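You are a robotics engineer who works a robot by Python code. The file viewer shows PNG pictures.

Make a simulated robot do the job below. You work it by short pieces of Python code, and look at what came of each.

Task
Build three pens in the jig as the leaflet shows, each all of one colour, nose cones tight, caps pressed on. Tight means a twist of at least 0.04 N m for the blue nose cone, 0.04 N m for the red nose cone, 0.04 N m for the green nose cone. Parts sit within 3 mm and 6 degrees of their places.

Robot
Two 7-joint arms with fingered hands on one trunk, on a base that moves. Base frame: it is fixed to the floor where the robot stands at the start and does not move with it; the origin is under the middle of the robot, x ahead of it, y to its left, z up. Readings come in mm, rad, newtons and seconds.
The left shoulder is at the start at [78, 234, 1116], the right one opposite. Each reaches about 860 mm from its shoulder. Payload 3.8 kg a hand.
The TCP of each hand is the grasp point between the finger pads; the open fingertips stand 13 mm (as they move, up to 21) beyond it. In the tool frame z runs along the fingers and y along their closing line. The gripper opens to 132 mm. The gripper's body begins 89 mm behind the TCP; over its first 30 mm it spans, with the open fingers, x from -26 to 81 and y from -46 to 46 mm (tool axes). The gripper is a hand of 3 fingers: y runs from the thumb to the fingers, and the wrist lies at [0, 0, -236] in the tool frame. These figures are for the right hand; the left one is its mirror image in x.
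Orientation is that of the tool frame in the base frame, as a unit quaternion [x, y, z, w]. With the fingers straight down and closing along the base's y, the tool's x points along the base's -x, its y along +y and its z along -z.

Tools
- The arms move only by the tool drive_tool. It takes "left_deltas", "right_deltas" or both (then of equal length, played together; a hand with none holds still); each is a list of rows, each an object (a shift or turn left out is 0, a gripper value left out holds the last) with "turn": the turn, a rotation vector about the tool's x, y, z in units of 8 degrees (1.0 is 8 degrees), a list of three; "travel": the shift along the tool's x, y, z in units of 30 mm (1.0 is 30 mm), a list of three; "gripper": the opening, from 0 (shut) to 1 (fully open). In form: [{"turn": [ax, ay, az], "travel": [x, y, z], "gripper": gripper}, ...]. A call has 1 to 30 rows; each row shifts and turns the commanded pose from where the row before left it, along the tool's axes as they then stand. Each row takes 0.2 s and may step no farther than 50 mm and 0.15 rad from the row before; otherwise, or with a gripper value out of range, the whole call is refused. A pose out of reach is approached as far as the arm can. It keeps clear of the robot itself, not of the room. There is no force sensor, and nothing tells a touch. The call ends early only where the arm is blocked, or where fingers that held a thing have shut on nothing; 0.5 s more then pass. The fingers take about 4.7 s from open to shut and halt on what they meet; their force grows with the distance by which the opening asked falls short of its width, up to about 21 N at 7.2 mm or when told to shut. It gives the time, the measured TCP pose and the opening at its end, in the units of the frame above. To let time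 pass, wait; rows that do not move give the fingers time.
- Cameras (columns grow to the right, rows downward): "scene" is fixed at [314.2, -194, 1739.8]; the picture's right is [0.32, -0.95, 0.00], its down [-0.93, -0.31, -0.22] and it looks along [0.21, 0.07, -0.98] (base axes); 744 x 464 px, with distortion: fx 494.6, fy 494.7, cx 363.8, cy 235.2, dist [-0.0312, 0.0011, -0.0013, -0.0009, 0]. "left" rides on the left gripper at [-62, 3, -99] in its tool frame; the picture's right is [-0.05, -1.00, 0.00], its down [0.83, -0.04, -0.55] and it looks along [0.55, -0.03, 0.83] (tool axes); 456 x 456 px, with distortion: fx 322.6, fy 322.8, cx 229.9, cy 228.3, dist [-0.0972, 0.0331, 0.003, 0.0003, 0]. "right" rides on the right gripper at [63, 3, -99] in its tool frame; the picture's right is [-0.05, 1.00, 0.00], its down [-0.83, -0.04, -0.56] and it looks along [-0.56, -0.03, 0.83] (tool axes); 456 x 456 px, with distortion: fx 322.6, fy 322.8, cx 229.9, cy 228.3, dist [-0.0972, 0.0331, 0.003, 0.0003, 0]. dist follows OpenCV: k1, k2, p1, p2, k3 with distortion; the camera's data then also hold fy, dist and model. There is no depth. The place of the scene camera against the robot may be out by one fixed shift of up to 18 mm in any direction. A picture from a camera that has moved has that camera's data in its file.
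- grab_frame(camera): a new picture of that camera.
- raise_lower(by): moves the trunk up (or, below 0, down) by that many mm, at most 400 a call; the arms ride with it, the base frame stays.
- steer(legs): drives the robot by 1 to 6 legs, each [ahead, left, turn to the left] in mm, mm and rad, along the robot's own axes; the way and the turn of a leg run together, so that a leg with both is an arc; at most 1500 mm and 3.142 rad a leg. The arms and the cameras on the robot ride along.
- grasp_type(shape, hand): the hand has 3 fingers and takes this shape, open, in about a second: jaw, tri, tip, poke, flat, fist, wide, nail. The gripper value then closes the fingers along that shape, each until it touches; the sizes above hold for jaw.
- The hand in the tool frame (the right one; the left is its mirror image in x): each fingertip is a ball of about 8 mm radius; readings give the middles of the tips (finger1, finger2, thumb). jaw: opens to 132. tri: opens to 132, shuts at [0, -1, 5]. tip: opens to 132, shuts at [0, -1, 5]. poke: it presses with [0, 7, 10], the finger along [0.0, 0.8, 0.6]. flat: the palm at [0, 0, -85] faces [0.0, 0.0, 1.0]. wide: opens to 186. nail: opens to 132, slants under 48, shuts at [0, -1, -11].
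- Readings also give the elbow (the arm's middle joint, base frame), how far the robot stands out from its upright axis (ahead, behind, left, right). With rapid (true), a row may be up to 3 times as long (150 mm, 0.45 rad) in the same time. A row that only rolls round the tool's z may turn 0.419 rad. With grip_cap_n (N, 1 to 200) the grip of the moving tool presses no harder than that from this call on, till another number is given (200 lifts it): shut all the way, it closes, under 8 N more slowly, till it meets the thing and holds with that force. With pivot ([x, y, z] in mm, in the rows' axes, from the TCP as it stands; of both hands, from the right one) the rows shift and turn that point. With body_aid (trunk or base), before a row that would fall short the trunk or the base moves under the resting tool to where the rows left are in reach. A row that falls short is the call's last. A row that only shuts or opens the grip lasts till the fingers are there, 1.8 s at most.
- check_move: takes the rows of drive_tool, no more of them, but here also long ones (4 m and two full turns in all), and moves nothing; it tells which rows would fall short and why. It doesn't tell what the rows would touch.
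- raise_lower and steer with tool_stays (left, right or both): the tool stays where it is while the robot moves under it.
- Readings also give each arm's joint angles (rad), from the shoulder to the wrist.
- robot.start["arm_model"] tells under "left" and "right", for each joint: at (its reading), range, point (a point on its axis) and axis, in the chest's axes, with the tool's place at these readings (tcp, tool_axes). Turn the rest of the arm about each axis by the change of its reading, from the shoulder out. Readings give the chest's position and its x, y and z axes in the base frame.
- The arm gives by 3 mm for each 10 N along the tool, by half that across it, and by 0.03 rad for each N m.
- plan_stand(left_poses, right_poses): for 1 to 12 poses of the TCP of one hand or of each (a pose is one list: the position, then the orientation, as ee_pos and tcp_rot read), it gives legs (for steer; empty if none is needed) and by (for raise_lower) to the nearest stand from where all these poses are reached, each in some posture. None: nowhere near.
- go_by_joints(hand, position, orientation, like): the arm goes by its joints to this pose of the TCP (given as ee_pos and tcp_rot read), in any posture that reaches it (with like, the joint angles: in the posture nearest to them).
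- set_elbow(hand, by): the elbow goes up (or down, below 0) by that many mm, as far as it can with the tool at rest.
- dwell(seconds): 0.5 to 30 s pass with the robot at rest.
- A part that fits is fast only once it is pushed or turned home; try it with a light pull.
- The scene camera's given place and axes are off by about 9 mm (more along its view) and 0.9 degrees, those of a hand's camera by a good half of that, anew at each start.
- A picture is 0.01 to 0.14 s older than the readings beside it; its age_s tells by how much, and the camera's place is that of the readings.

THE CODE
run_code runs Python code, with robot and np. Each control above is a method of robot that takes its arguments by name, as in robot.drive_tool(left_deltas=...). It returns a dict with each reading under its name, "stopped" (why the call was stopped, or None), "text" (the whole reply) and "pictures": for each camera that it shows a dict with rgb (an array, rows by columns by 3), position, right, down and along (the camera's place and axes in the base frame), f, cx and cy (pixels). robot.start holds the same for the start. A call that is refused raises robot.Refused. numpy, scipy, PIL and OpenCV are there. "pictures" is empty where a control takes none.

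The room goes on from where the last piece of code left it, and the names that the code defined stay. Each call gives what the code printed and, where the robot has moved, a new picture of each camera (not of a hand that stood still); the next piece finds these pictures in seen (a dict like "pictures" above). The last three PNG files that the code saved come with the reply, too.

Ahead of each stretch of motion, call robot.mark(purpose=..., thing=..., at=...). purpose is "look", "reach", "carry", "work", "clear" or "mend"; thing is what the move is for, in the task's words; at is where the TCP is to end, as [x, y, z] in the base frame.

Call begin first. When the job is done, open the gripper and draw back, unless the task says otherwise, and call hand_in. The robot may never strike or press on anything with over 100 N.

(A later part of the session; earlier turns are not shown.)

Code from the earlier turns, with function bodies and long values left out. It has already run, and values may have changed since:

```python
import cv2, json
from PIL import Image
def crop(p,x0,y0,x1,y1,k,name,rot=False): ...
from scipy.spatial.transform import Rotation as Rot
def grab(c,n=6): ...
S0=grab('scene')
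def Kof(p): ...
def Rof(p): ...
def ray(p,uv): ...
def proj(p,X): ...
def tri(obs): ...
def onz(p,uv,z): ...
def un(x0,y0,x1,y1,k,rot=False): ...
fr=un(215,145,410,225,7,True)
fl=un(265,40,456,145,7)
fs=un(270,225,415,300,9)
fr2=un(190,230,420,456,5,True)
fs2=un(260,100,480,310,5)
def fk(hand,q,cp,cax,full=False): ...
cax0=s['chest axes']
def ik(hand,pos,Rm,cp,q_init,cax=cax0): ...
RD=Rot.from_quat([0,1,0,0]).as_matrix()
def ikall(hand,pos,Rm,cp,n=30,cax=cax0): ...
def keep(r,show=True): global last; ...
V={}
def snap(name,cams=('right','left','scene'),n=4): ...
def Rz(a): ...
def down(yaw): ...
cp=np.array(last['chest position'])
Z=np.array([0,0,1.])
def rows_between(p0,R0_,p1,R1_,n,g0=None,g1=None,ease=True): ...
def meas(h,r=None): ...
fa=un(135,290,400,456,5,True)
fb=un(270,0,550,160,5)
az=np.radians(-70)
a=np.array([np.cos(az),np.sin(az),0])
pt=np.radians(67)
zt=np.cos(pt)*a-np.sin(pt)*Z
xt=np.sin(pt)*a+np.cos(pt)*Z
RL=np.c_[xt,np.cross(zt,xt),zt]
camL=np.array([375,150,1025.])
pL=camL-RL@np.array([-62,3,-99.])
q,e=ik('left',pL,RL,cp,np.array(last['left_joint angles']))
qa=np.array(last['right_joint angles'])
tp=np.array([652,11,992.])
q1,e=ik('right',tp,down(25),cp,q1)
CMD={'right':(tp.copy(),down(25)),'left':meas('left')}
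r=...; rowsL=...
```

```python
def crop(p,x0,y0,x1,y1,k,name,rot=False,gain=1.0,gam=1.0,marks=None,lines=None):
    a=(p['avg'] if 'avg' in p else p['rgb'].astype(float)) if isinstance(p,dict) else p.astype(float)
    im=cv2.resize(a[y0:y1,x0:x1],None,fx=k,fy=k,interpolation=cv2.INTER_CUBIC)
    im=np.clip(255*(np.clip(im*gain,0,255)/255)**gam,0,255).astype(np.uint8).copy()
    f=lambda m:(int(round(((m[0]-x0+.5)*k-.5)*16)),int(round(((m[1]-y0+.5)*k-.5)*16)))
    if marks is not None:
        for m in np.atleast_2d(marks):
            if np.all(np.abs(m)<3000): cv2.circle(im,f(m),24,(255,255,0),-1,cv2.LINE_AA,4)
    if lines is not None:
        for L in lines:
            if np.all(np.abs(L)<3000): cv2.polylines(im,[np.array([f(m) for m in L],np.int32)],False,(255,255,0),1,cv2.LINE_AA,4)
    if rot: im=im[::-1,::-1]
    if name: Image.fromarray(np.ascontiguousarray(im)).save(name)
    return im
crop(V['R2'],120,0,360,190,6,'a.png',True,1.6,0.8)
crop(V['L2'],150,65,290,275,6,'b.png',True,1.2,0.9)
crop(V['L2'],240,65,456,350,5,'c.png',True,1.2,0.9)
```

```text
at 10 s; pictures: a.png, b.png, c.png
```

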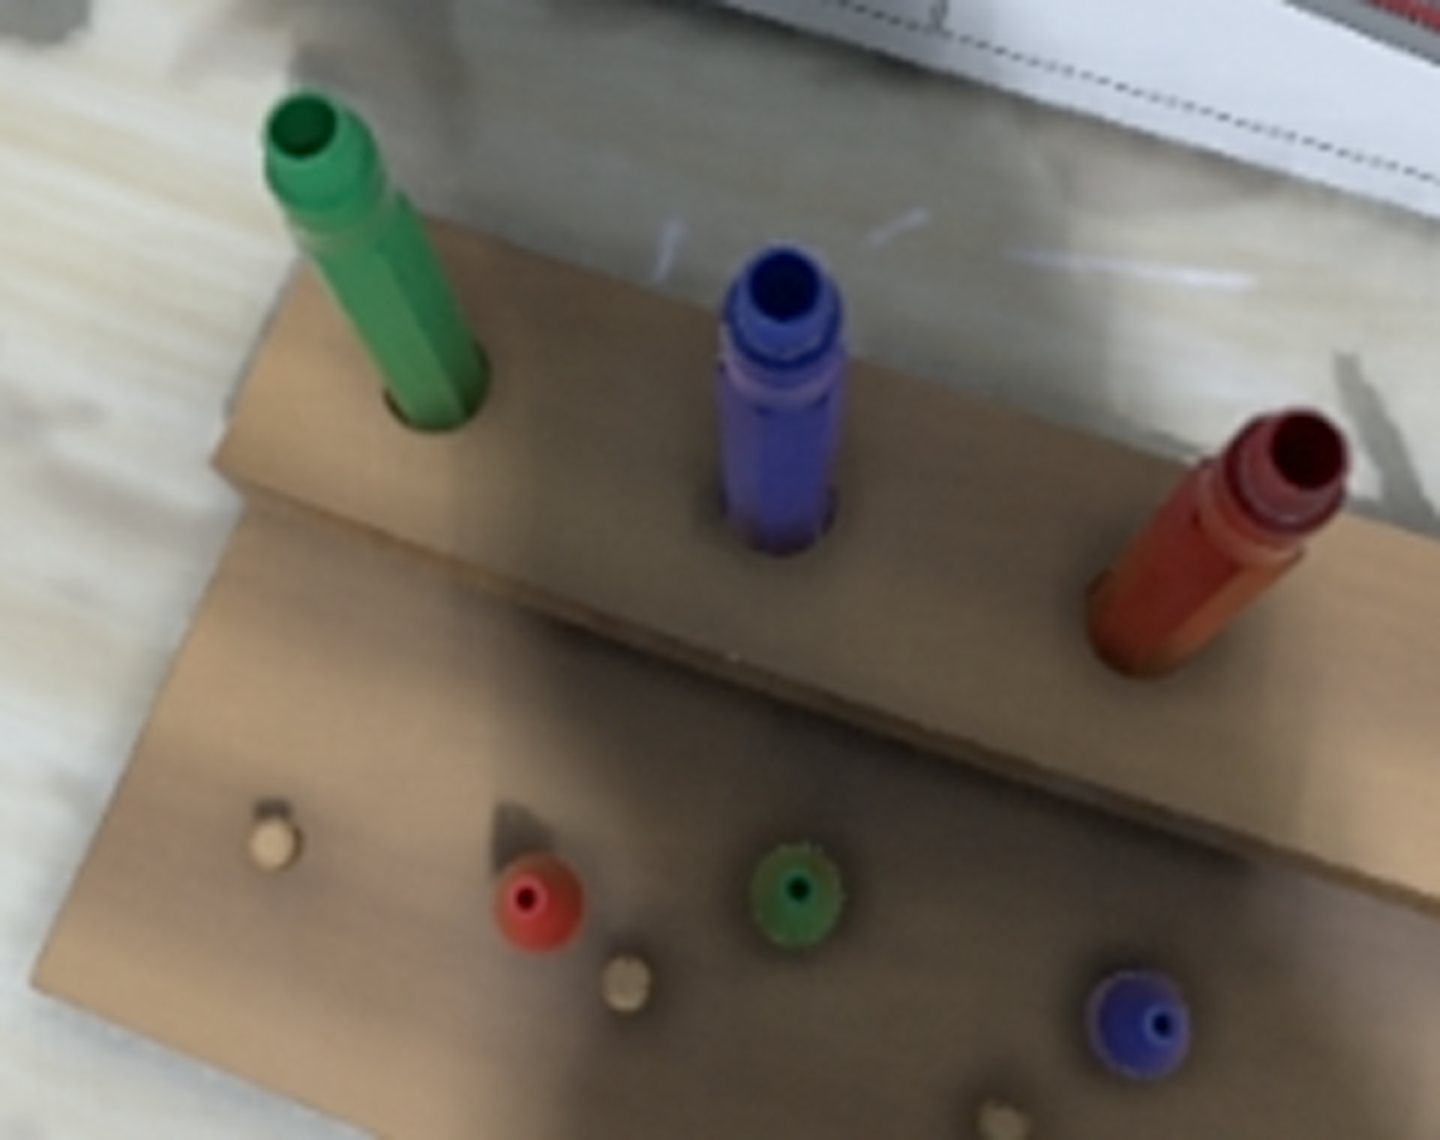

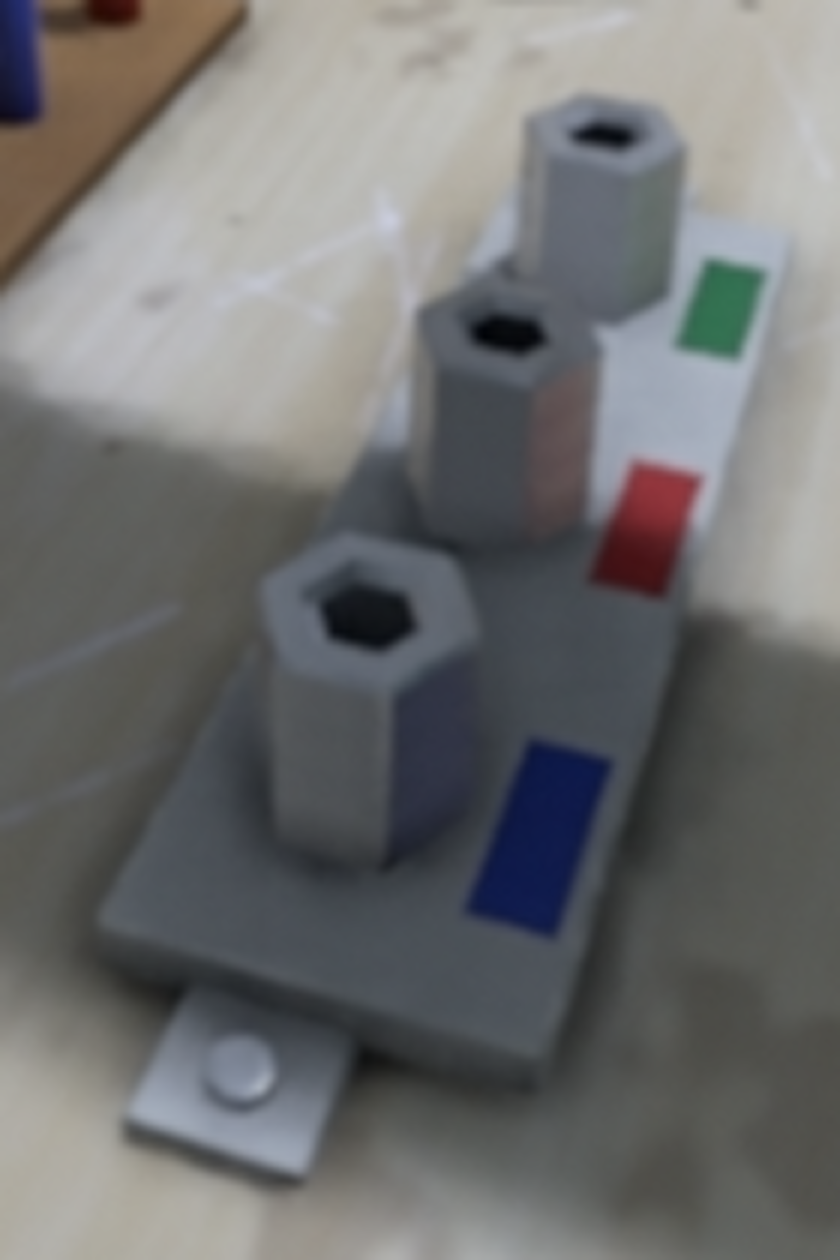

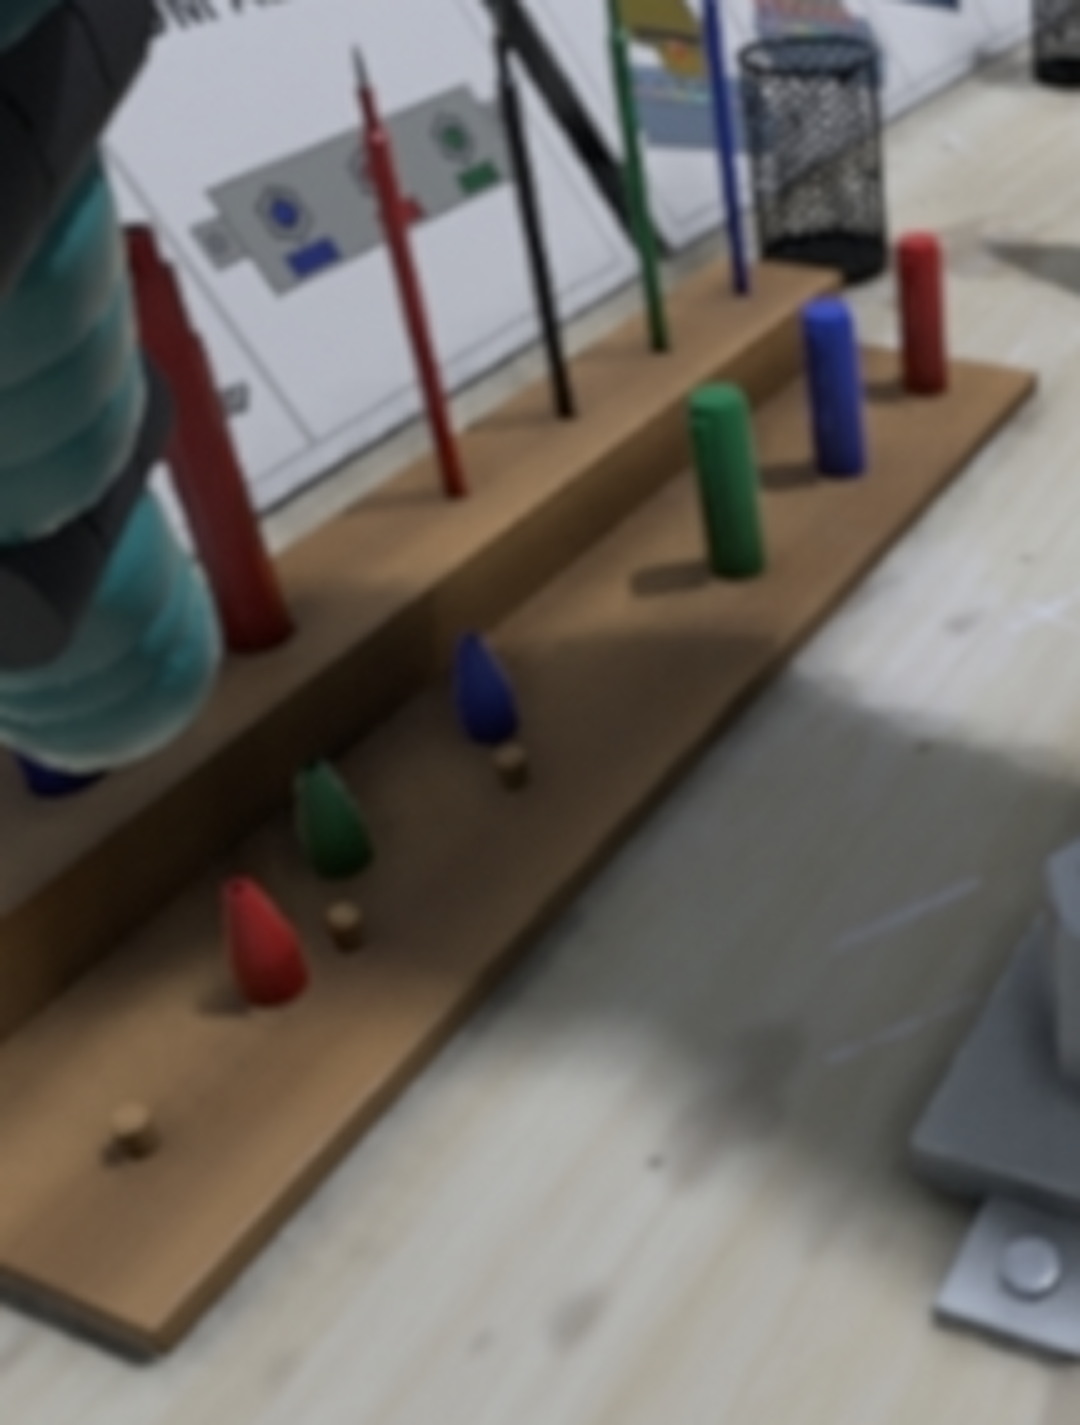

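```python
from scipy.ndimage import map_coordinates, gaussian_filter, gaussian_filter1d
from scipy.sparse import lil_matrix
def rv(w): return Rot.from_rotvec(w).as_matrix()
def mount_nom():
    global MN
    MN={}
    for h in('right','left'):
        ts=[];Rs=[]
        for p in V.values():
            if p['cam']==h:
                t,Rm=meas(h,p['r']); ts.append(Rm.T@(p['position']-t)); Rs.append(Rm.T@Rof(p))
        MN[h]=(np.mean(ts,0),Rot.from_matrix(np.array(Rs)).mean().as_matrix())
mount_nom(); M0=dict(MN); print(M0)
def toolpose(p):
    h=p['cam']; t,Rm=meas(h,p['r']); R2=Rof(p)@MN[h][1].T
    Ra=Rot.from_matrix(np.array([Rm,R2])).mean(weights=[.4,.6]).as_matrix()
    return (t+p['position']-Ra@MN[h][0])/2,Ra
EX={'right':np.zeros(6),'left':np.zeros(6),'scene':np.zeros(6)}; DV={}
def camof(p,ex=None,dv=None):
    h=p['cam']; ex=EX[h] if ex is None else ex
    if h=='scene': return S0['position']+ex[:3],S0R@rv(ex[3:])
    if 'tp' not in p: p['tp']=toolpose(p)
    t,Rm=p['tp']; dv=DV.get(p['name'],np.zeros(6)) if dv is None else dv
    t=t+dv[:3]; Rm=rv(dv[3:])@Rm
    return t+Rm@(M0[h][0]+ex[:3]),Rm@M0[h][1]@rv(ex[3:])
S0R=Rof(S0)
def pj(p,X,cam=None):
    o,Rc=cam or camof(p); X=np.array(X,float); c=(X-o)@Rc
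    x=c[...,0]/c[...,2]; y=c[...,1]/c[...,2]; k1,k2,p1,p2,k3=p['dist']; r2=x*x+y*y; f=1+k1*r2+k2*r2*r2
    return np.stack([p['f']*(x*f+2*p1*x*y+p2*(r2+2*x*x))+p['cx'],p['fy']*(y*f+p1*(r2+2*y*y)+2*p2*x*y)+p['cy']],-1)
def C(n):
    p=dict(V[n]); o,Rc=camof(V[n]); p.update(position=o,right=Rc[:,0],down=Rc[:,1],along=Rc[:,2]); return p
OBS={}
def ob(view,f,**kw):
    for k,v in kw.items(): OBS[(view,k)]=(f(*v),0.35)
ob('R0',fr,sb=(273,211),sr=(642,177),sg=(1005,142),b1=(233,446),b2=(403,428),r1=(589,413),r2=(760,397),g2=(1113,362),g1=(945,379))
ob('L0',fl,sb=(614,396),sr=(1199,410),b1=(367,597),b2=(614,599),r1=(872,603),r2=(1107,604),bolt=(158,338))
ob('S0',fs,sb=(303,190),sr=(634,287),sg=(971,385),b1=(197,347),b2=(352,394),r1=(520,442),r2=(678,489),g2=(1005,584),g1=(847,537),bolt=(112,165))
ob('L2',un(150,65,290,275,6,True),sb=(369,606),sr=(508,327),sg=(605,131),b1=(556,937),b2=(613,758),r1=(664,599),r2=(702,470),g1=(740,360),g2=(767,266),bolt=(242,1067))
ob('L2',un(240,65,456,350,5,True),k1=(157,1333),k2=(1036,373),p1=(130,1116),p2=(343,914),p3=(510,756),nr=(237,885),ng=(312,765),nb=(469,638),rr=(355,45))
ob('R2',un(120,0,360,190,6,True),k1=(30,984),k3=(209,462),p1=(274,845),p2=(626,984),p3=(1001,1125),nr=(526,898),ng=(798,888),nb=(1161,1024),bg=(303,125),bb=(783,285),br=(1308,449))
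ob('R1',un(130,200,380,340,6,True),k1=(100,770),k2=(1449,645),k3=(99,503),k4=(1367,283))
ob('R1',un(265,220,375,320,11,True),p1=(297,982),p2=(659,952),p3=(1017,920),nr=(533,856),ng=(762,768),nb=(1092,744),bg=(101,112),bb=(500,75),br=(899,39))
ob('S0',un(275,105,375,195,12),p1=(159,760),p2=(455,843),p3=(756,929),nr=(372,757),ng=(580,743),nb=(858,824),bg=(180,133),bb=(509,222),br=(839,314),k3=(80,460))
ob('S0',fs2,k1=(66,396),k2=(934,638),k4=(1015,358))
ob('R0',fr2,k2=(1072,981),k4=(1031,703),rr=(519,510))
ob('R0',un(320,250,410,350,11,True),bb=(211,139),br=(576,104),nr=(289,882),ng=(507,799),nb=(814,772),p2=(421,980),p3=(749,950))
ob('R2',un(0,0,456,456,3,True),rr=(1354,1117))
crop(V['R1'],140,105,345,190,7,'a.png',True); crop(V['L1'],320,0,456,200,6,'b.png',False,1.3)
```

```text
{'right': (array([ 62.89,   3.98, -98.6 ]), array([[-0.05, -0.83, -0.55],
       [ 1.  , -0.04, -0.03],
       [ 0.  , -0.56,  0.83]])), 'left': (array([-62.33,   3.74, -99.48]), array([[-0.05,  0.83,  0.55],
       [-1.  , -0.04, -0.03],
       [ 0.  , -0.55,  0.83]]))}
at 10 s; pictures: a.png, b.png
```

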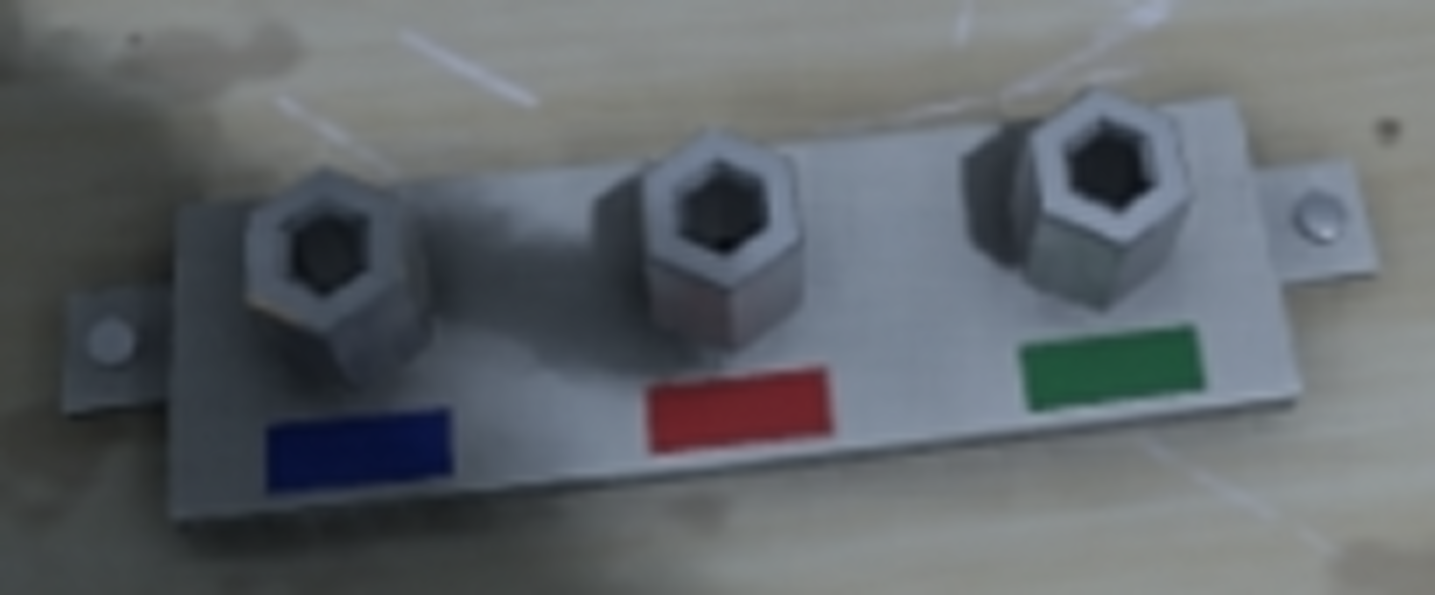

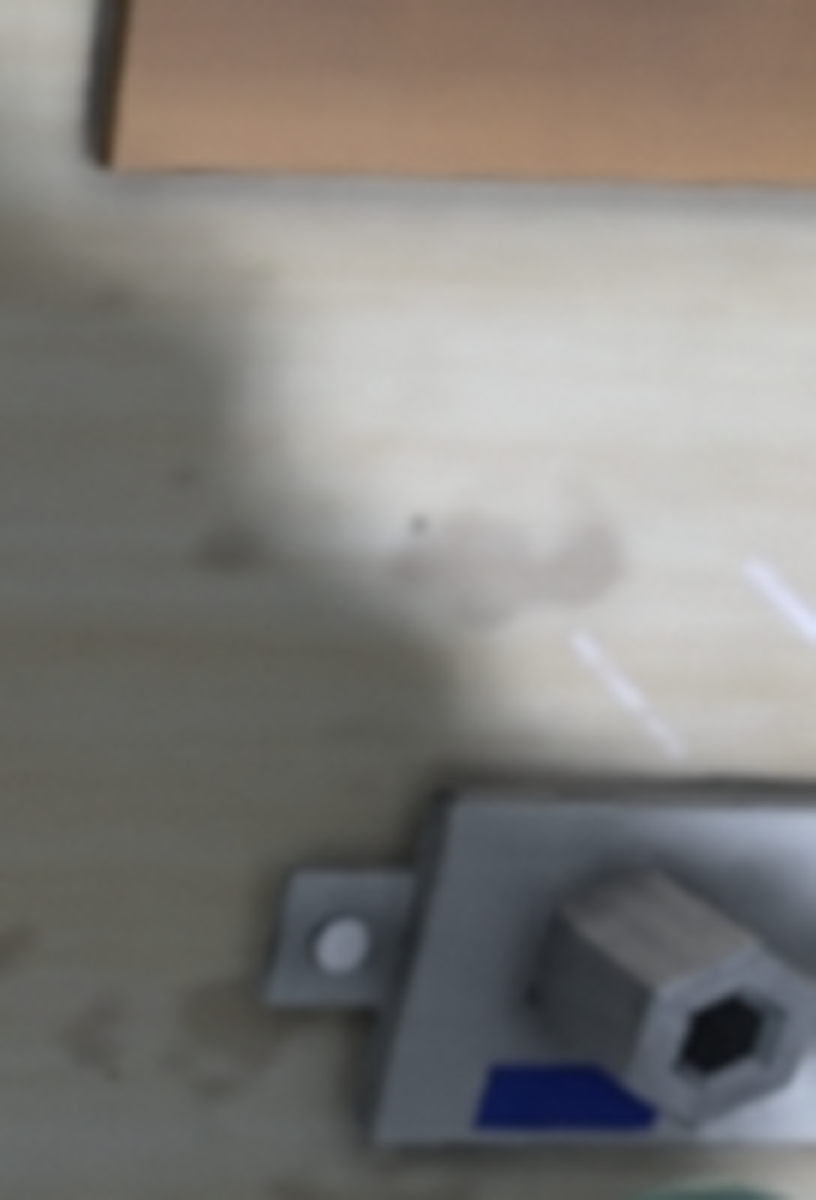

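```python
ob('R1',un(140,105,345,190,7,True),sb=(324,250),sr=(719,207),sg=(1109,164),b1=(267,493),b2=(453,474),r1=(651,455),r2=(834,434),g1=(1029,413),g2=(1207,390),bolt=(111,340),dot=(136,39))
ob('L1',un(320,0,456,200,6),k1=(110,167),bolt=(342,944),b1=(472,1128),sb=(731,1036),dot=(419,523))
ob('L2',un(240,65,456,350,5,True),dot=(656,1160))
PT={}; PLANE={}; G={'tz':795.}
def ba(iters=8,verbose=True,extra=None):
    byp={}
    for (v,k),(uv,sg) in OBS.items(): byp.setdefault(k,[]).append(v)
    ks=[k for k in byp if len(byp[k])>=2]
    for k in ks:
        if k not in PT: PT[k]=tri([(C(v),OBS[(v,k)][0]) for v in byp[k]])[0]
    vs=sorted({v for (v,k) in OBS}); hv=[v for v in vs if V[v]['cam']!='scene']
    ei={'right':0,'left':6,'scene':12}; vi={v:19+6*i for i,v in enumerate(hv)}; n0=19+6*len(hv); ki={k:n0+3*i for i,k in enumerate(ks)}; N=n0+3*len(ks)
    x=np.zeros(N)
    for h in ei: x[ei[h]:ei[h]+6]=EX[h]
    x[18]=G['tz']
    for v in hv: x[vi[v]:vi[v]+6]=DV.get(v,np.zeros(6))
    for k in ks: x[ki[k]:ki[k]+3]=PT[k]
    pw=np.zeros(N); pw[:18]=1/np.array([3.5]*3+[.007]*3+[3.5]*3+[.007]*3+[10]*3+[.012]*3)**2
    for v in hv: pw[vi[v]:vi[v]+6]=1/np.array([.35]*3+[.001]*3)**2
    data={v:[k for k in ks if (v,k) in OBS] for v in vs}
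    for it in range(iters):
        H=np.diag(pw+1e-9); g=pw*x; res={}
        for v in vs:
            kk=data[v]
            if not kk: continue
            p=V[v]; h=p['cam']; idx=list(range(ei[h],ei[h]+6))+(list(range(vi[v],vi[v]+6)) if v in vi else [])
            X=np.array([x[ki[k]:ki[k]+3] for k in kk]); uv=np.array([OBS[(v,k)][0] for k in kk]); sg=np.array([OBS[(v,k)][1] for k in kk])
            cf=lambda y:camof(p,y[:6],y[6:] if len(y)>6 else None)
            y=x[idx]; c0=cf(y); u0=pj(p,X,c0); r_=u0-uv; res[v]=(kk,r_)
            Jc=np.stack([(pj(p,X,cf(y+1e-5*e))-u0)/1e-5 for e in np.eye(len(y))],-1)
            Jp=np.stack([(pj(p,X+1e-4*e,c0)-u0)/1e-4 for e in np.eye(3)],-1)
            e2=(r_**2).sum(1)/sg**2; w=1/sg**2/(1+e2/(6 if it>1 else 300))
            for j,k in enumerate(kk):
                J=np.c_[Jc[j],Jp[j]]; ii=idx+[ki[k],ki[k]+1,ki[k]+2]
                H[np.ix_(ii,ii)]+=w[j]*J.T@J; g[ii]+=w[j]*J.T@r_[j]
        def tie(i,j,sg):
            r_=x[i]-x[j]; w=1/sg**2; H[i,i]+=w;H[j,j]+=w;H[i,j]-=w;H[j,i]-=w;g[i]+=w*r_;g[j]-=w*r_
        for grp in (['sb','sr','sg'],['b1','b2','r1','r2','g1','g2'],['k1','k2'],['k3','k4'],['p1','p2','p3'],['nr','ng','nb'],['bb','br','bg']):
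            for k in grp[1:]: tie(ki[grp[0]]+2,ki[k]+2,.05)
        for k in ks:
            if k=='dot' or k.startswith('T'): tie(18,ki[k]+2,.05)
        if extra: extra(x,H,g)
        x-=np.linalg.solve(H,g)
    for h in ei: EX[h]=x[ei[h]:ei[h]+6].copy()
    G['tz']=x[18]
    for v in hv: DV[v]=x[vi[v]:vi[v]+6].copy()
    for k in ks: PT[k]=x[ki[k]:ki[k]+3].copy()
    if verbose:
        sd=np.sqrt(np.diag(np.linalg.inv(H))); sc=np.array([1,1,1,1e3,1e3,1e3])
        for h in ei: print(h,EX[h]*sc,'+-',sd[ei[h]:ei[h]+6]*sc)
        print('tz',G['tz'],sd[18],'sr',PT['sr'],sd[ki['sr']:ki['sr']+3])
        for v in res: print(v,len(res[v][0]),'med',round(np.median(np.linalg.norm(res[v][1],axis=1)),2),DV.get(v,np.zeros(6))*sc)
    return res
res=ba()
for k in PT: print(k,PT[k])
```

```text
right [ 1.08  1.02 -6.06  5.78 -8.27 -2.03] +- [0.84 1.07 2.31 1.85 1.74 2.15]
left [ 5.82 -0.09  7.04  0.86 -2.68  2.66] +- [0.82 0.76 2.36 2.07 2.41 2.07]
scene [ 10.96  -2.86 -19.34 -11.05  -8.16 -20.52] +- [4.27 3.89 2.73 4.73 4.16 2.21]
tz 799.7462186438736 2.584428360483424 sr [ 449.6  -104.27  843.98] [0.71 0.7  2.51]
L0 7 med 0.19 [-0.15  0.24 -0.1   0.45  0.14 -0.23]
L1 5 med 0.2 [ 0.17 -0.2   0.07 -0.47 -0.4  -0.13]
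L2 20 med 0.2 [ 0.07 -0.07 -0.   -0.27  0.06  0.25]
R0 19 med 0.29 [-0.12  0.01  0.2   0.32 -0.21 -0.2 ]
R1 24 med 0.14 [ 0.02 -0.19 -0.21 -0.57  0.39  0.33]
R2 12 med 0.1 [ 0.    0.21  0.07  0.09  0.02 -0.2 ]
S0 23 med 0.19 [0. 0. 0. 0. 0. 0.]
sb [445.33 -34.54 843.98]
sr [ 449.6  -104.27  843.98]
sg [ 453.79 -173.69  843.98]
b1 [411.47 -19.52 810.05]
b2 [413.62 -53.23 810.06]
r1 [415.69 -89.32 810.05]
r2 [ 417.96 -122.95  810.06]
g2 [ 422.04 -192.54  810.06]
g1 [ 419.84 -159.05  810.05]
bolt [442.26  12.54 806.4 ]
k1 [553.59  76.75 805.97]
k2 [ 574.77 -270.28  805.97]
p1 [581.84  53.7  814.26]
p2 [584.72   4.   814.26]
p3 [587.66 -45.57 814.25]
nr [589.15  18.09 831.5 ]
ng [602.65 -12.12 831.5 ]
nb [604.72 -57.78 831.49]
rr [ 652.77 -106.74  935.89]
k3 [620.57  81.   829.48]
bg [643.06  57.96 919.06]
bb [646.08   8.   919.06]
br [649.33 -42.11 919.06]
k4 [ 682.8  -264.31  829.47]
dot [509.13  16.2  799.75]
at 10 s; pictures: none, as the robot has not moved
```

```python
def gray(p):
    if 'g' not in p: p['g']=np.log(p['avg']@np.array([.25,.35,.4])+4)
    return p['g']
def samp(p,X,cam=None,img=None):
    uv=pj(p,X,cam); return map_coordinates(gray(p) if img is None else img,[uv[...,1],uv[...,0]],order=1,cval=np.nan),uv
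def ortho(p,x0,x1,y0,y1,z,res=1.):
    xs,ys=np.meshgrid(np.arange(x1,x0,-res),np.arange(y1,y0,-res),indexing='ij'); X=np.stack([xs,ys,0*xs+z],-1)
    return np.stack([samp(p,X,img=p['avg'][...,c])[0] for c in range(3)],-1)
def sil(p,c,rad):
    o,Rc=camof(p); d=c-o; L=np.linalg.norm(d); d/=L; u=np.cross(d,Rc[:,0]); u/=np.linalg.norm(u); v=np.cross(d,u)
    t=np.linspace(0,2*np.pi,50)[:,None]; return pj(p,c+rad/np.sqrt(1-rad**2/L**2)*(np.cos(t)*u+np.sin(t)*v))
def TP(p):
    if 'tp' not in p: p['tp']=toolpose(p)
    t,Rm=p['tp']; dv=DV.get(p['name'],np.zeros(6)); return t+dv[:3],rv(dv[3:])@Rm
ims=[]
for n in('R1','L1'):
    p=V[n]; t,Rm=TP(p); L=[sil(p,t+Rm@np.array(f),8) for f in p['r'][p['cam']+'_fingertips']]
    ims.append(np.hstack([crop(p,0,140,90,280,5,None,gain=1.5,lines=L),crop(p,366,140,456,280,5,None,gain=1.5,lines=L)]))
Image.fromarray(np.vstack(ims)).save('a.png')
o=[np.nan_to_num(ortho(V[n],350,760,-400,300,G['tz'])) for n in('S0','R1','R2','L2')]
Image.fromarray(np.vstack([np.hstack(o[:2]),np.hstack(o[2:])]).astype(np.uint8)).save('b.png')
```

```text
at 10 s; pictures: a.png, b.png
```

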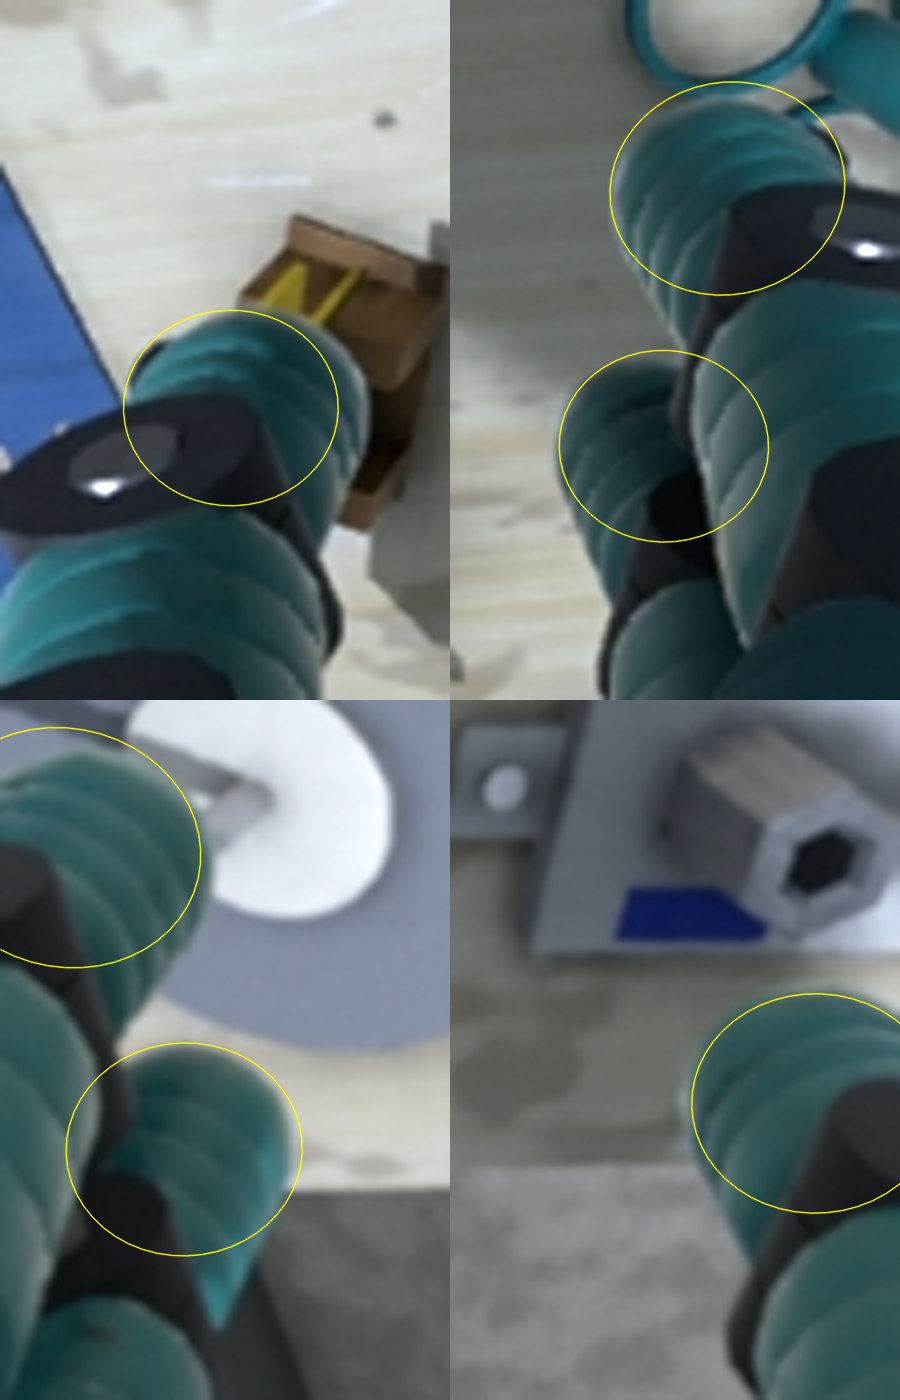

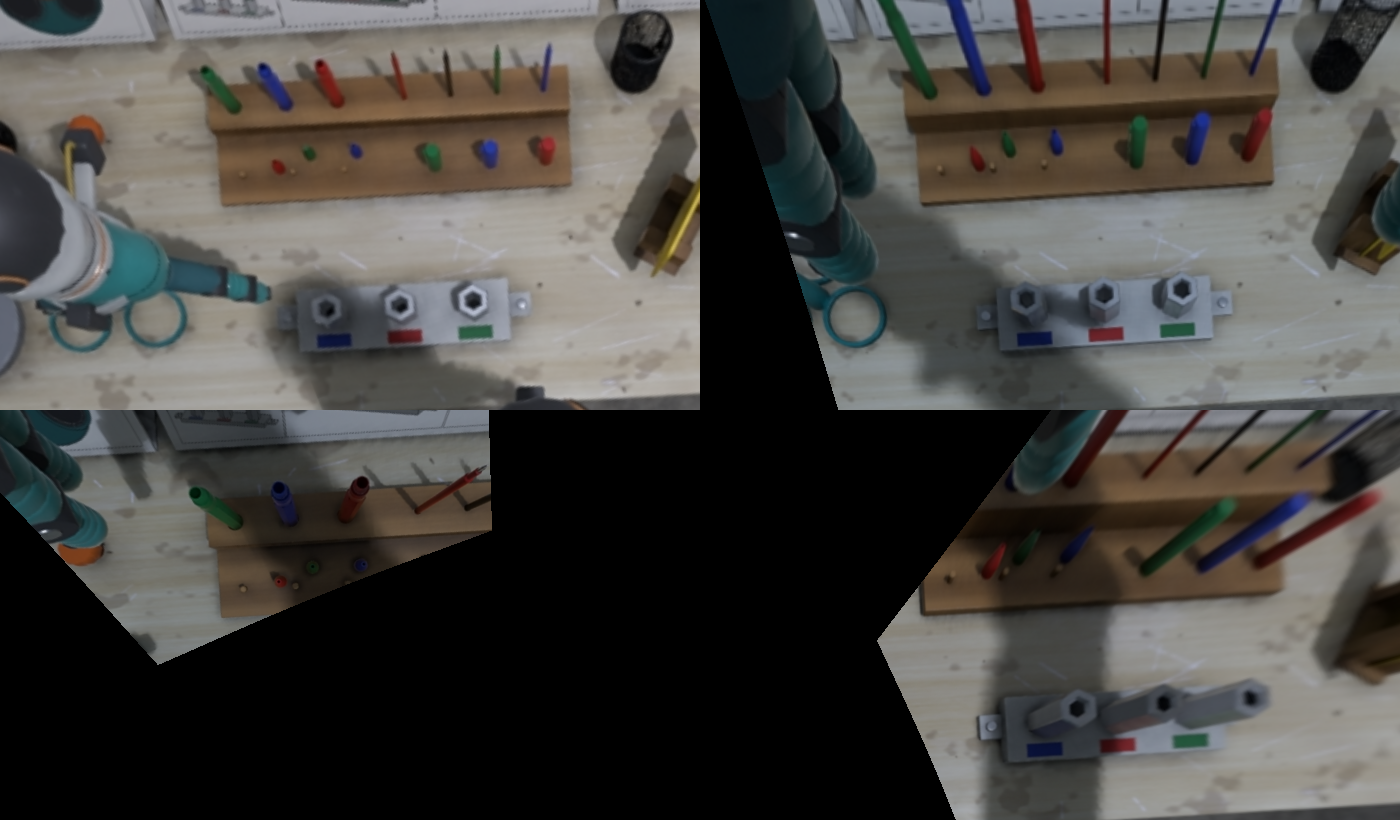

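```python
lp=[tri([(C('R1'),fa(*a_)),(C('S0'),fb(*b_))])[0] for a_,b_ in(((838,365),(760,352)),((1207,76),(1184,227)),((1277,744),(1078,767)),((505,452),(453,320)),((177,550),(154,296)))]
print(np.array(lp)); lp=np.array(lp); LC=lp.mean(0); LN=np.linalg.svd(lp-LC)[2][2]; LN*=np.sign(LN[2]); print(LN,(lp-LC)@LN)
FE={}
def basis(n):
    u=np.cross(n,[0,1,0]); u/=np.linalg.norm(u); return u,np.cross(n,u)
YAW=3.49
def toJ(X): return (np.array(X)-np.r_[PT['sr'][:2],0])@Rz(YAW)
def fromJ(X): return np.array(X)@Rz(YAW).T+np.r_[PT['sr'][:2],0]
def addfeat(n,maxn=70):
    p=V[n]; g=gray(p); b=(gaussian_filter(g,.8)-gaussian_filter(g,3)).astype(np.float32)
    a=p['avg']; sat=(a.max(2)-a.min(2))/(a.max(2)+1); bad=cv2.dilate(((sat>.33)|(a.max(2)<22)).astype(np.uint8),np.ones((9,9)))
    pc=C(n); cnt=0
    for uv in cv2.goodFeaturesToTrack(b,900,.0003,9,blockSize=7)[:,0].astype(float):
        if min(uv[0],uv[1],a.shape[1]-uv[0],a.shape[0]-uv[1])<12: continue
        o,d=ray(pc,uv)
        if d[2]>-.1: continue
        X=o+d*(G['tz']-o[2])/d[2]; nn=Z; pre='T'
        if (X-LC)@LN<0:
            X=o+d*((LC-o)@LN)/(d@LN); nn=LN; pre='F'
            if not(-300<X[1]<115 and X[2]<1040): continue
        else:
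            j=toJ(X)
            if bad[int(uv[1]),int(uv[0])] or j[0]<-80 or abs(j[1])>420 or (abs(j[0]+8)<45 and abs(j[1])<135) or (105<j[0]<232 and -182<j[1]<182): continue
        if any(np.linalg.norm(f['X']-X)<13 for f in FE.values()): continue
        k=pre+str(G.setdefault('nf',0)); G['nf']+=1; FE[k]={'X':X,'n':nn,'ref':n,'uv':uv,'done':{n}}; OBS[(n,k)]=(uv,.3); cnt+=1
    return cnt
def matchall(views,thr=.85):
    cams={v:camof(V[v]) for v in V}; cnt=0; Cs={}
    for k,f in FE.items():
        ref=f['ref']
        if all(v in f['done'] for v in views): continue
        if ref not in Cs: Cs[ref]=C(ref)
        o,d=ray(Cs[ref],f['uv']); X0=PT.get(k,f['X']); X=o+d*((X0-o)@f['n'])/(d@f['n']); u,w=basis(f['n'])
        for v in views:
            if v in f['done']: continue
            f['done'].add(v); p=V[v]; c=(X-cams[v][0])@cams[v][1]
            if c[2]<30 or max(abs(c[0]),abs(c[1]))/c[2]>.8: continue
            def px(vv):
                e=X-cams[vv][0]; L=np.linalg.norm(e); return L/V[vv]['f']/np.sqrt(abs(e@f['n'])/L)
            st=max(px(v),px(ref))*.7
            if max(px(v),px(ref))/min(px(v),px(ref))>3.2: continue
            gg=np.arange(-19,20)*st; Xs=X+gg[:,None,None]*u+gg[None,:,None]*w
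            def gs(vv):
                sgm=round(max(0,.6*st/px(vv)-.3)*2)/2; key='g%.1f'%sgm
                if key not in V[vv]: V[vv][key]=gaussian_filter(gray(V[vv]),sgm) if sgm else gray(V[vv])
                return samp(V[vv],Xs,cams[vv],V[vv][key])[0]
            A=gs(ref);B=gs(v)
            if np.isnan(A[6:-6,6:-6]).any() or np.isnan(B[4:-4,4:-4]).any(): continue
            bp=lambda I:(lambda J:(gaussian_filter(J,1.1)-gaussian_filter(J,3.5)).astype(np.float32))(np.where(np.isnan(I),np.nanmean(I),I))
            A=bp(A)[9:-9,9:-9];B=bp(B)[4:-4,4:-4]
            m=cv2.matchTemplate(B,A,cv2.TM_CCOEFF_NORMED); i,j=np.unravel_index(m.argmax(),m.shape)
            if m[i,j]<thr or min(i,j)==0 or max(i,j)==10: continue
            gr=np.array([m[i+1,j]-m[i-1,j],m[i,j+1]-m[i,j-1]])/2; hx=(m[i+1,j+1]+m[i-1,j-1]-m[i+1,j-1]-m[i-1,j+1])/4
            Hh=np.array([[m[i+1,j]+m[i-1,j]-2*m[i,j],hx],[hx,m[i,j+1]+m[i,j-1]-2*m[i,j]]])
            if np.linalg.eigvalsh(-Hh)[0]<.035: continue
            dd=np.array([i-5,j-5])-np.linalg.solve(Hh,gr)
            OBS[(v,k)]=(pj(p,X+st*(dd[0]*u+dd[1]*w),cams[v]),.3*st/.7/px(v)); cnt+=1
    return cnt
def prune(res,th=1.3):
    for v,(kk,r_) in res.items():
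        for k,e in zip(kk,r_):
            if k in FE and np.linalg.norm(e)>th: OBS.pop((v,k),None)
def dropsingles():
    cnt={}
    for (v,k) in OBS: cnt[k]=cnt.get(k,0)+1
    for k in list(FE):
        if cnt.get(k,0)<2:
            FE.pop(k); PT.pop(k,None)
    for (v,k) in list(OBS):
        if k[0] in 'TF' and k not in FE: OBS.pop((v,k))
import time; t0=time.time()
VS=['R2','R1','R0','L0','L1','L2','S0','S1']
for n in VS[:6]: print(n,addfeat(n),matchall(VS)); dropsingles()
print(time.time()-t0,len(FE))
res=ba(5,False); prune(res); dropsingles(); res=ba(5)
print({k:PT[k] for k in PT if k not in FE},time.time()-t0)
```

```text
[[ 800.8  -133.27  925.24]
 [ 851.18 -255.22  993.5 ]
 [ 745.28 -297.13  802.44]
 [ 787.19  -21.8   905.69]
 [ 770.97   91.94  884.81]]
[-0.87 -0.05  0.49] [ 3.2  -1.55 -0.52  0.19 -1.31]
R2 160 114
R1 223 338
R0 93 59
L0 43 46
L1 49 14
L2 47 17
2.083470344543457 211
right [ 1.54  1.17 -5.8   4.65 -7.71 -2.05] +- [0.67 0.8  2.24 1.08 1.12 1.45]
left [ 5.25  0.37  8.06 -1.23 -1.22  4.5 ] +- [0.63 0.47 2.28 1.11 1.41 1.25]
scene [ 12.69  -0.95 -20.39 -12.88  -7.19 -22.42] +- [1.54 1.24 2.17 1.58 1.08 1.44]
tz 799.7837978569733 2.4780599956388105 sr [ 449.61 -104.02  843.94] [0.66 0.66 2.45]
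L0 37 med 0.14 [-0.15  0.29 -0.21  0.46  0.15 -0.35]
L1 42 med 0.15 [ 0.28 -0.28 -0.17 -0.6  -0.87 -0.57]
L2 86 med 0.14 [ 0.02 -0.04  0.35 -0.84  0.14  0.73]
R0 135 med 0.08 [-0.27 -0.13  0.35  0.29  0.07 -0.91]
R1 183 med 0.09 [ 0.13 -0.18 -0.47 -0.87  0.2   0.29]
R2 63 med 0.06 [-0.02  0.35  0.18  0.45  0.04  0.56]
S0 195 med 0.07 [0. 0. 0. 0. 0. 0.]
S1 162 med 0.05 [0. 0. 0. 0. 0. 0.]
{'sb': array([445.38, -34.36, 843.94]), 'sr': array([ 449.61, -104.02,  843.94]), 'sg': array([ 453.86, -173.45,  843.94]), 'b1': array([411.56, -19.4 , 810.07]), 'b2': array([413.69, -53.07, 810.07]), 'r1': array([415.75, -89.13, 810.06]), 'r2': array([ 418.  , -122.72,  810.07]), 'g2': array([ 422.16, -192.28,  810.07]), 'g1': array([ 419.96, -158.82,  810.06]), 'bolt': array([442.34,  12.55, 806.33]), 'k1': array([553.4 ,  76.77, 806.31]), 'k2': array([ 574.77, -269.89,  806.31]), 'p1': array([581.48,  53.79, 814.66]), 'p2': array([584.45,   4.21, 814.66]), 'p3': array([587.44, -45.28, 814.66]), 'nr': array([588.84,  18.26, 831.86]), 'ng': array([602.36, -11.89, 831.86]), 'nb': array([604.48, -57.44, 831.85]), 'rr': array([ 652.34, -106.23,  936.18]), 'k3': array([620.16,  81.19, 829.78]), 'bg': array([642.54,  58.09, 919.38]), 'bb': array([645.62,   8.2 , 919.38]), 'br': array([648.9 , -41.8 , 919.38]), 'k4': array([ 682.66, -263.85,  829.78]), 'dot': array([509.16,  16.21, 799.78])} 2.4431028366088867
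at 10 s; pictures: none, as the robot has not moved
```

```python
YW=np.array([.299,.587,.114])
def rgbs(p,X,cam=None):
    uv=pj(p,X,cam); return np.stack([map_coordinates(p['avg'][...,c],[uv[...,1],uv[...,0]],order=3,cval=np.nan,mode='nearest') for c in range(3)],-1),uv
def strip(n,A,B,half=14,res=.1,dz=.25):
    p=V[n]; cam=camof(p); A=np.array(A,float);B=np.array(B,float); L=np.linalg.norm(B-A); ax=(B-A)/L
    u=np.cross((A+B)/2-cam[0],ax); u/=np.linalg.norm(u)
    hs=np.arange(L,0,-dz); ss=np.arange(-half,half+res/2,res)
    im,uv=rgbs(p,A+hs[:,None,None]*ax+ss[None,:,None]*u,cam)
    im[(uv.min(-1)<0)|(uv[...,0]>p['avg'].shape[1]-1)|(uv[...,1]>p['avg'].shape[0]-1)]=0
    return im,hs,ss,u
def showstrips(items,name,half=14,res=.125,gain=1.6):
    out=[]
    for n,A,B in items:
        im,hs,ss,u=strip(n,A,B,half,res,res); im=np.clip(255*(np.clip(im*gain,0,255)/255)**.8,0,255).astype(np.uint8).copy()
        im[::6,len(ss)//2]=(255,255,0)
        for z in range(int(np.ceil(A[2]/5))*5,int(B[2])+1,5):
            i=int(round((B[2]-z)/(B[2]-A[2])*hs[0]/res)); cv2.line(im,(0,i),(12 if z%10 else 22,i),(255,255,0),1); cv2.line(im,(len(ss)-12,i),(len(ss),i),(255,255,0),1)
            if z%10==0: cv2.putText(im,str(z),(0,i-3),0,.4,(255,255,0),1)
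        cv2.putText(im,n,(len(ss)-45,14),0,.5,(255,0,255),1); out.append(im)
    h=min(o.shape[0] for o in out); Image.fromarray(np.hstack([o[:h] for o in out])).save(name)
it=[(n,np.r_[PT[k][:2],820],np.r_[PT[k][:2],935]) for k in('bb','br','bg') for n in('R2','R1')]
showstrips(it,'a.png')
showstrips([('L2',np.r_[PT['br'][:2],820],np.r_[PT['br'][:2],945])]+[(n,np.r_[PT['rr'][:2],820],np.r_[PT['rr'][:2],945]) for n in('L2','R2','R1','R0')],'b.png')
o=[ortho(V[n],PT[k][0]-20,PT[k][0]+20,PT[k][1]-20,PT[k][1]+20,PT[k][2],.1)[:400,:400] for n,k in(('L0','sb'),('L0','sr'),('L1','sb'),('R1','sb'),('R1','sr'),('L2','sb'))]
Image.fromarray(np.nan_to_num(np.vstack([np.hstack(o[:3]),np.hstack(o[3:])])).astype(np.uint8)).save('c.png')
```

```text
at 10 s; pictures: a.png, b.png, c.png
```

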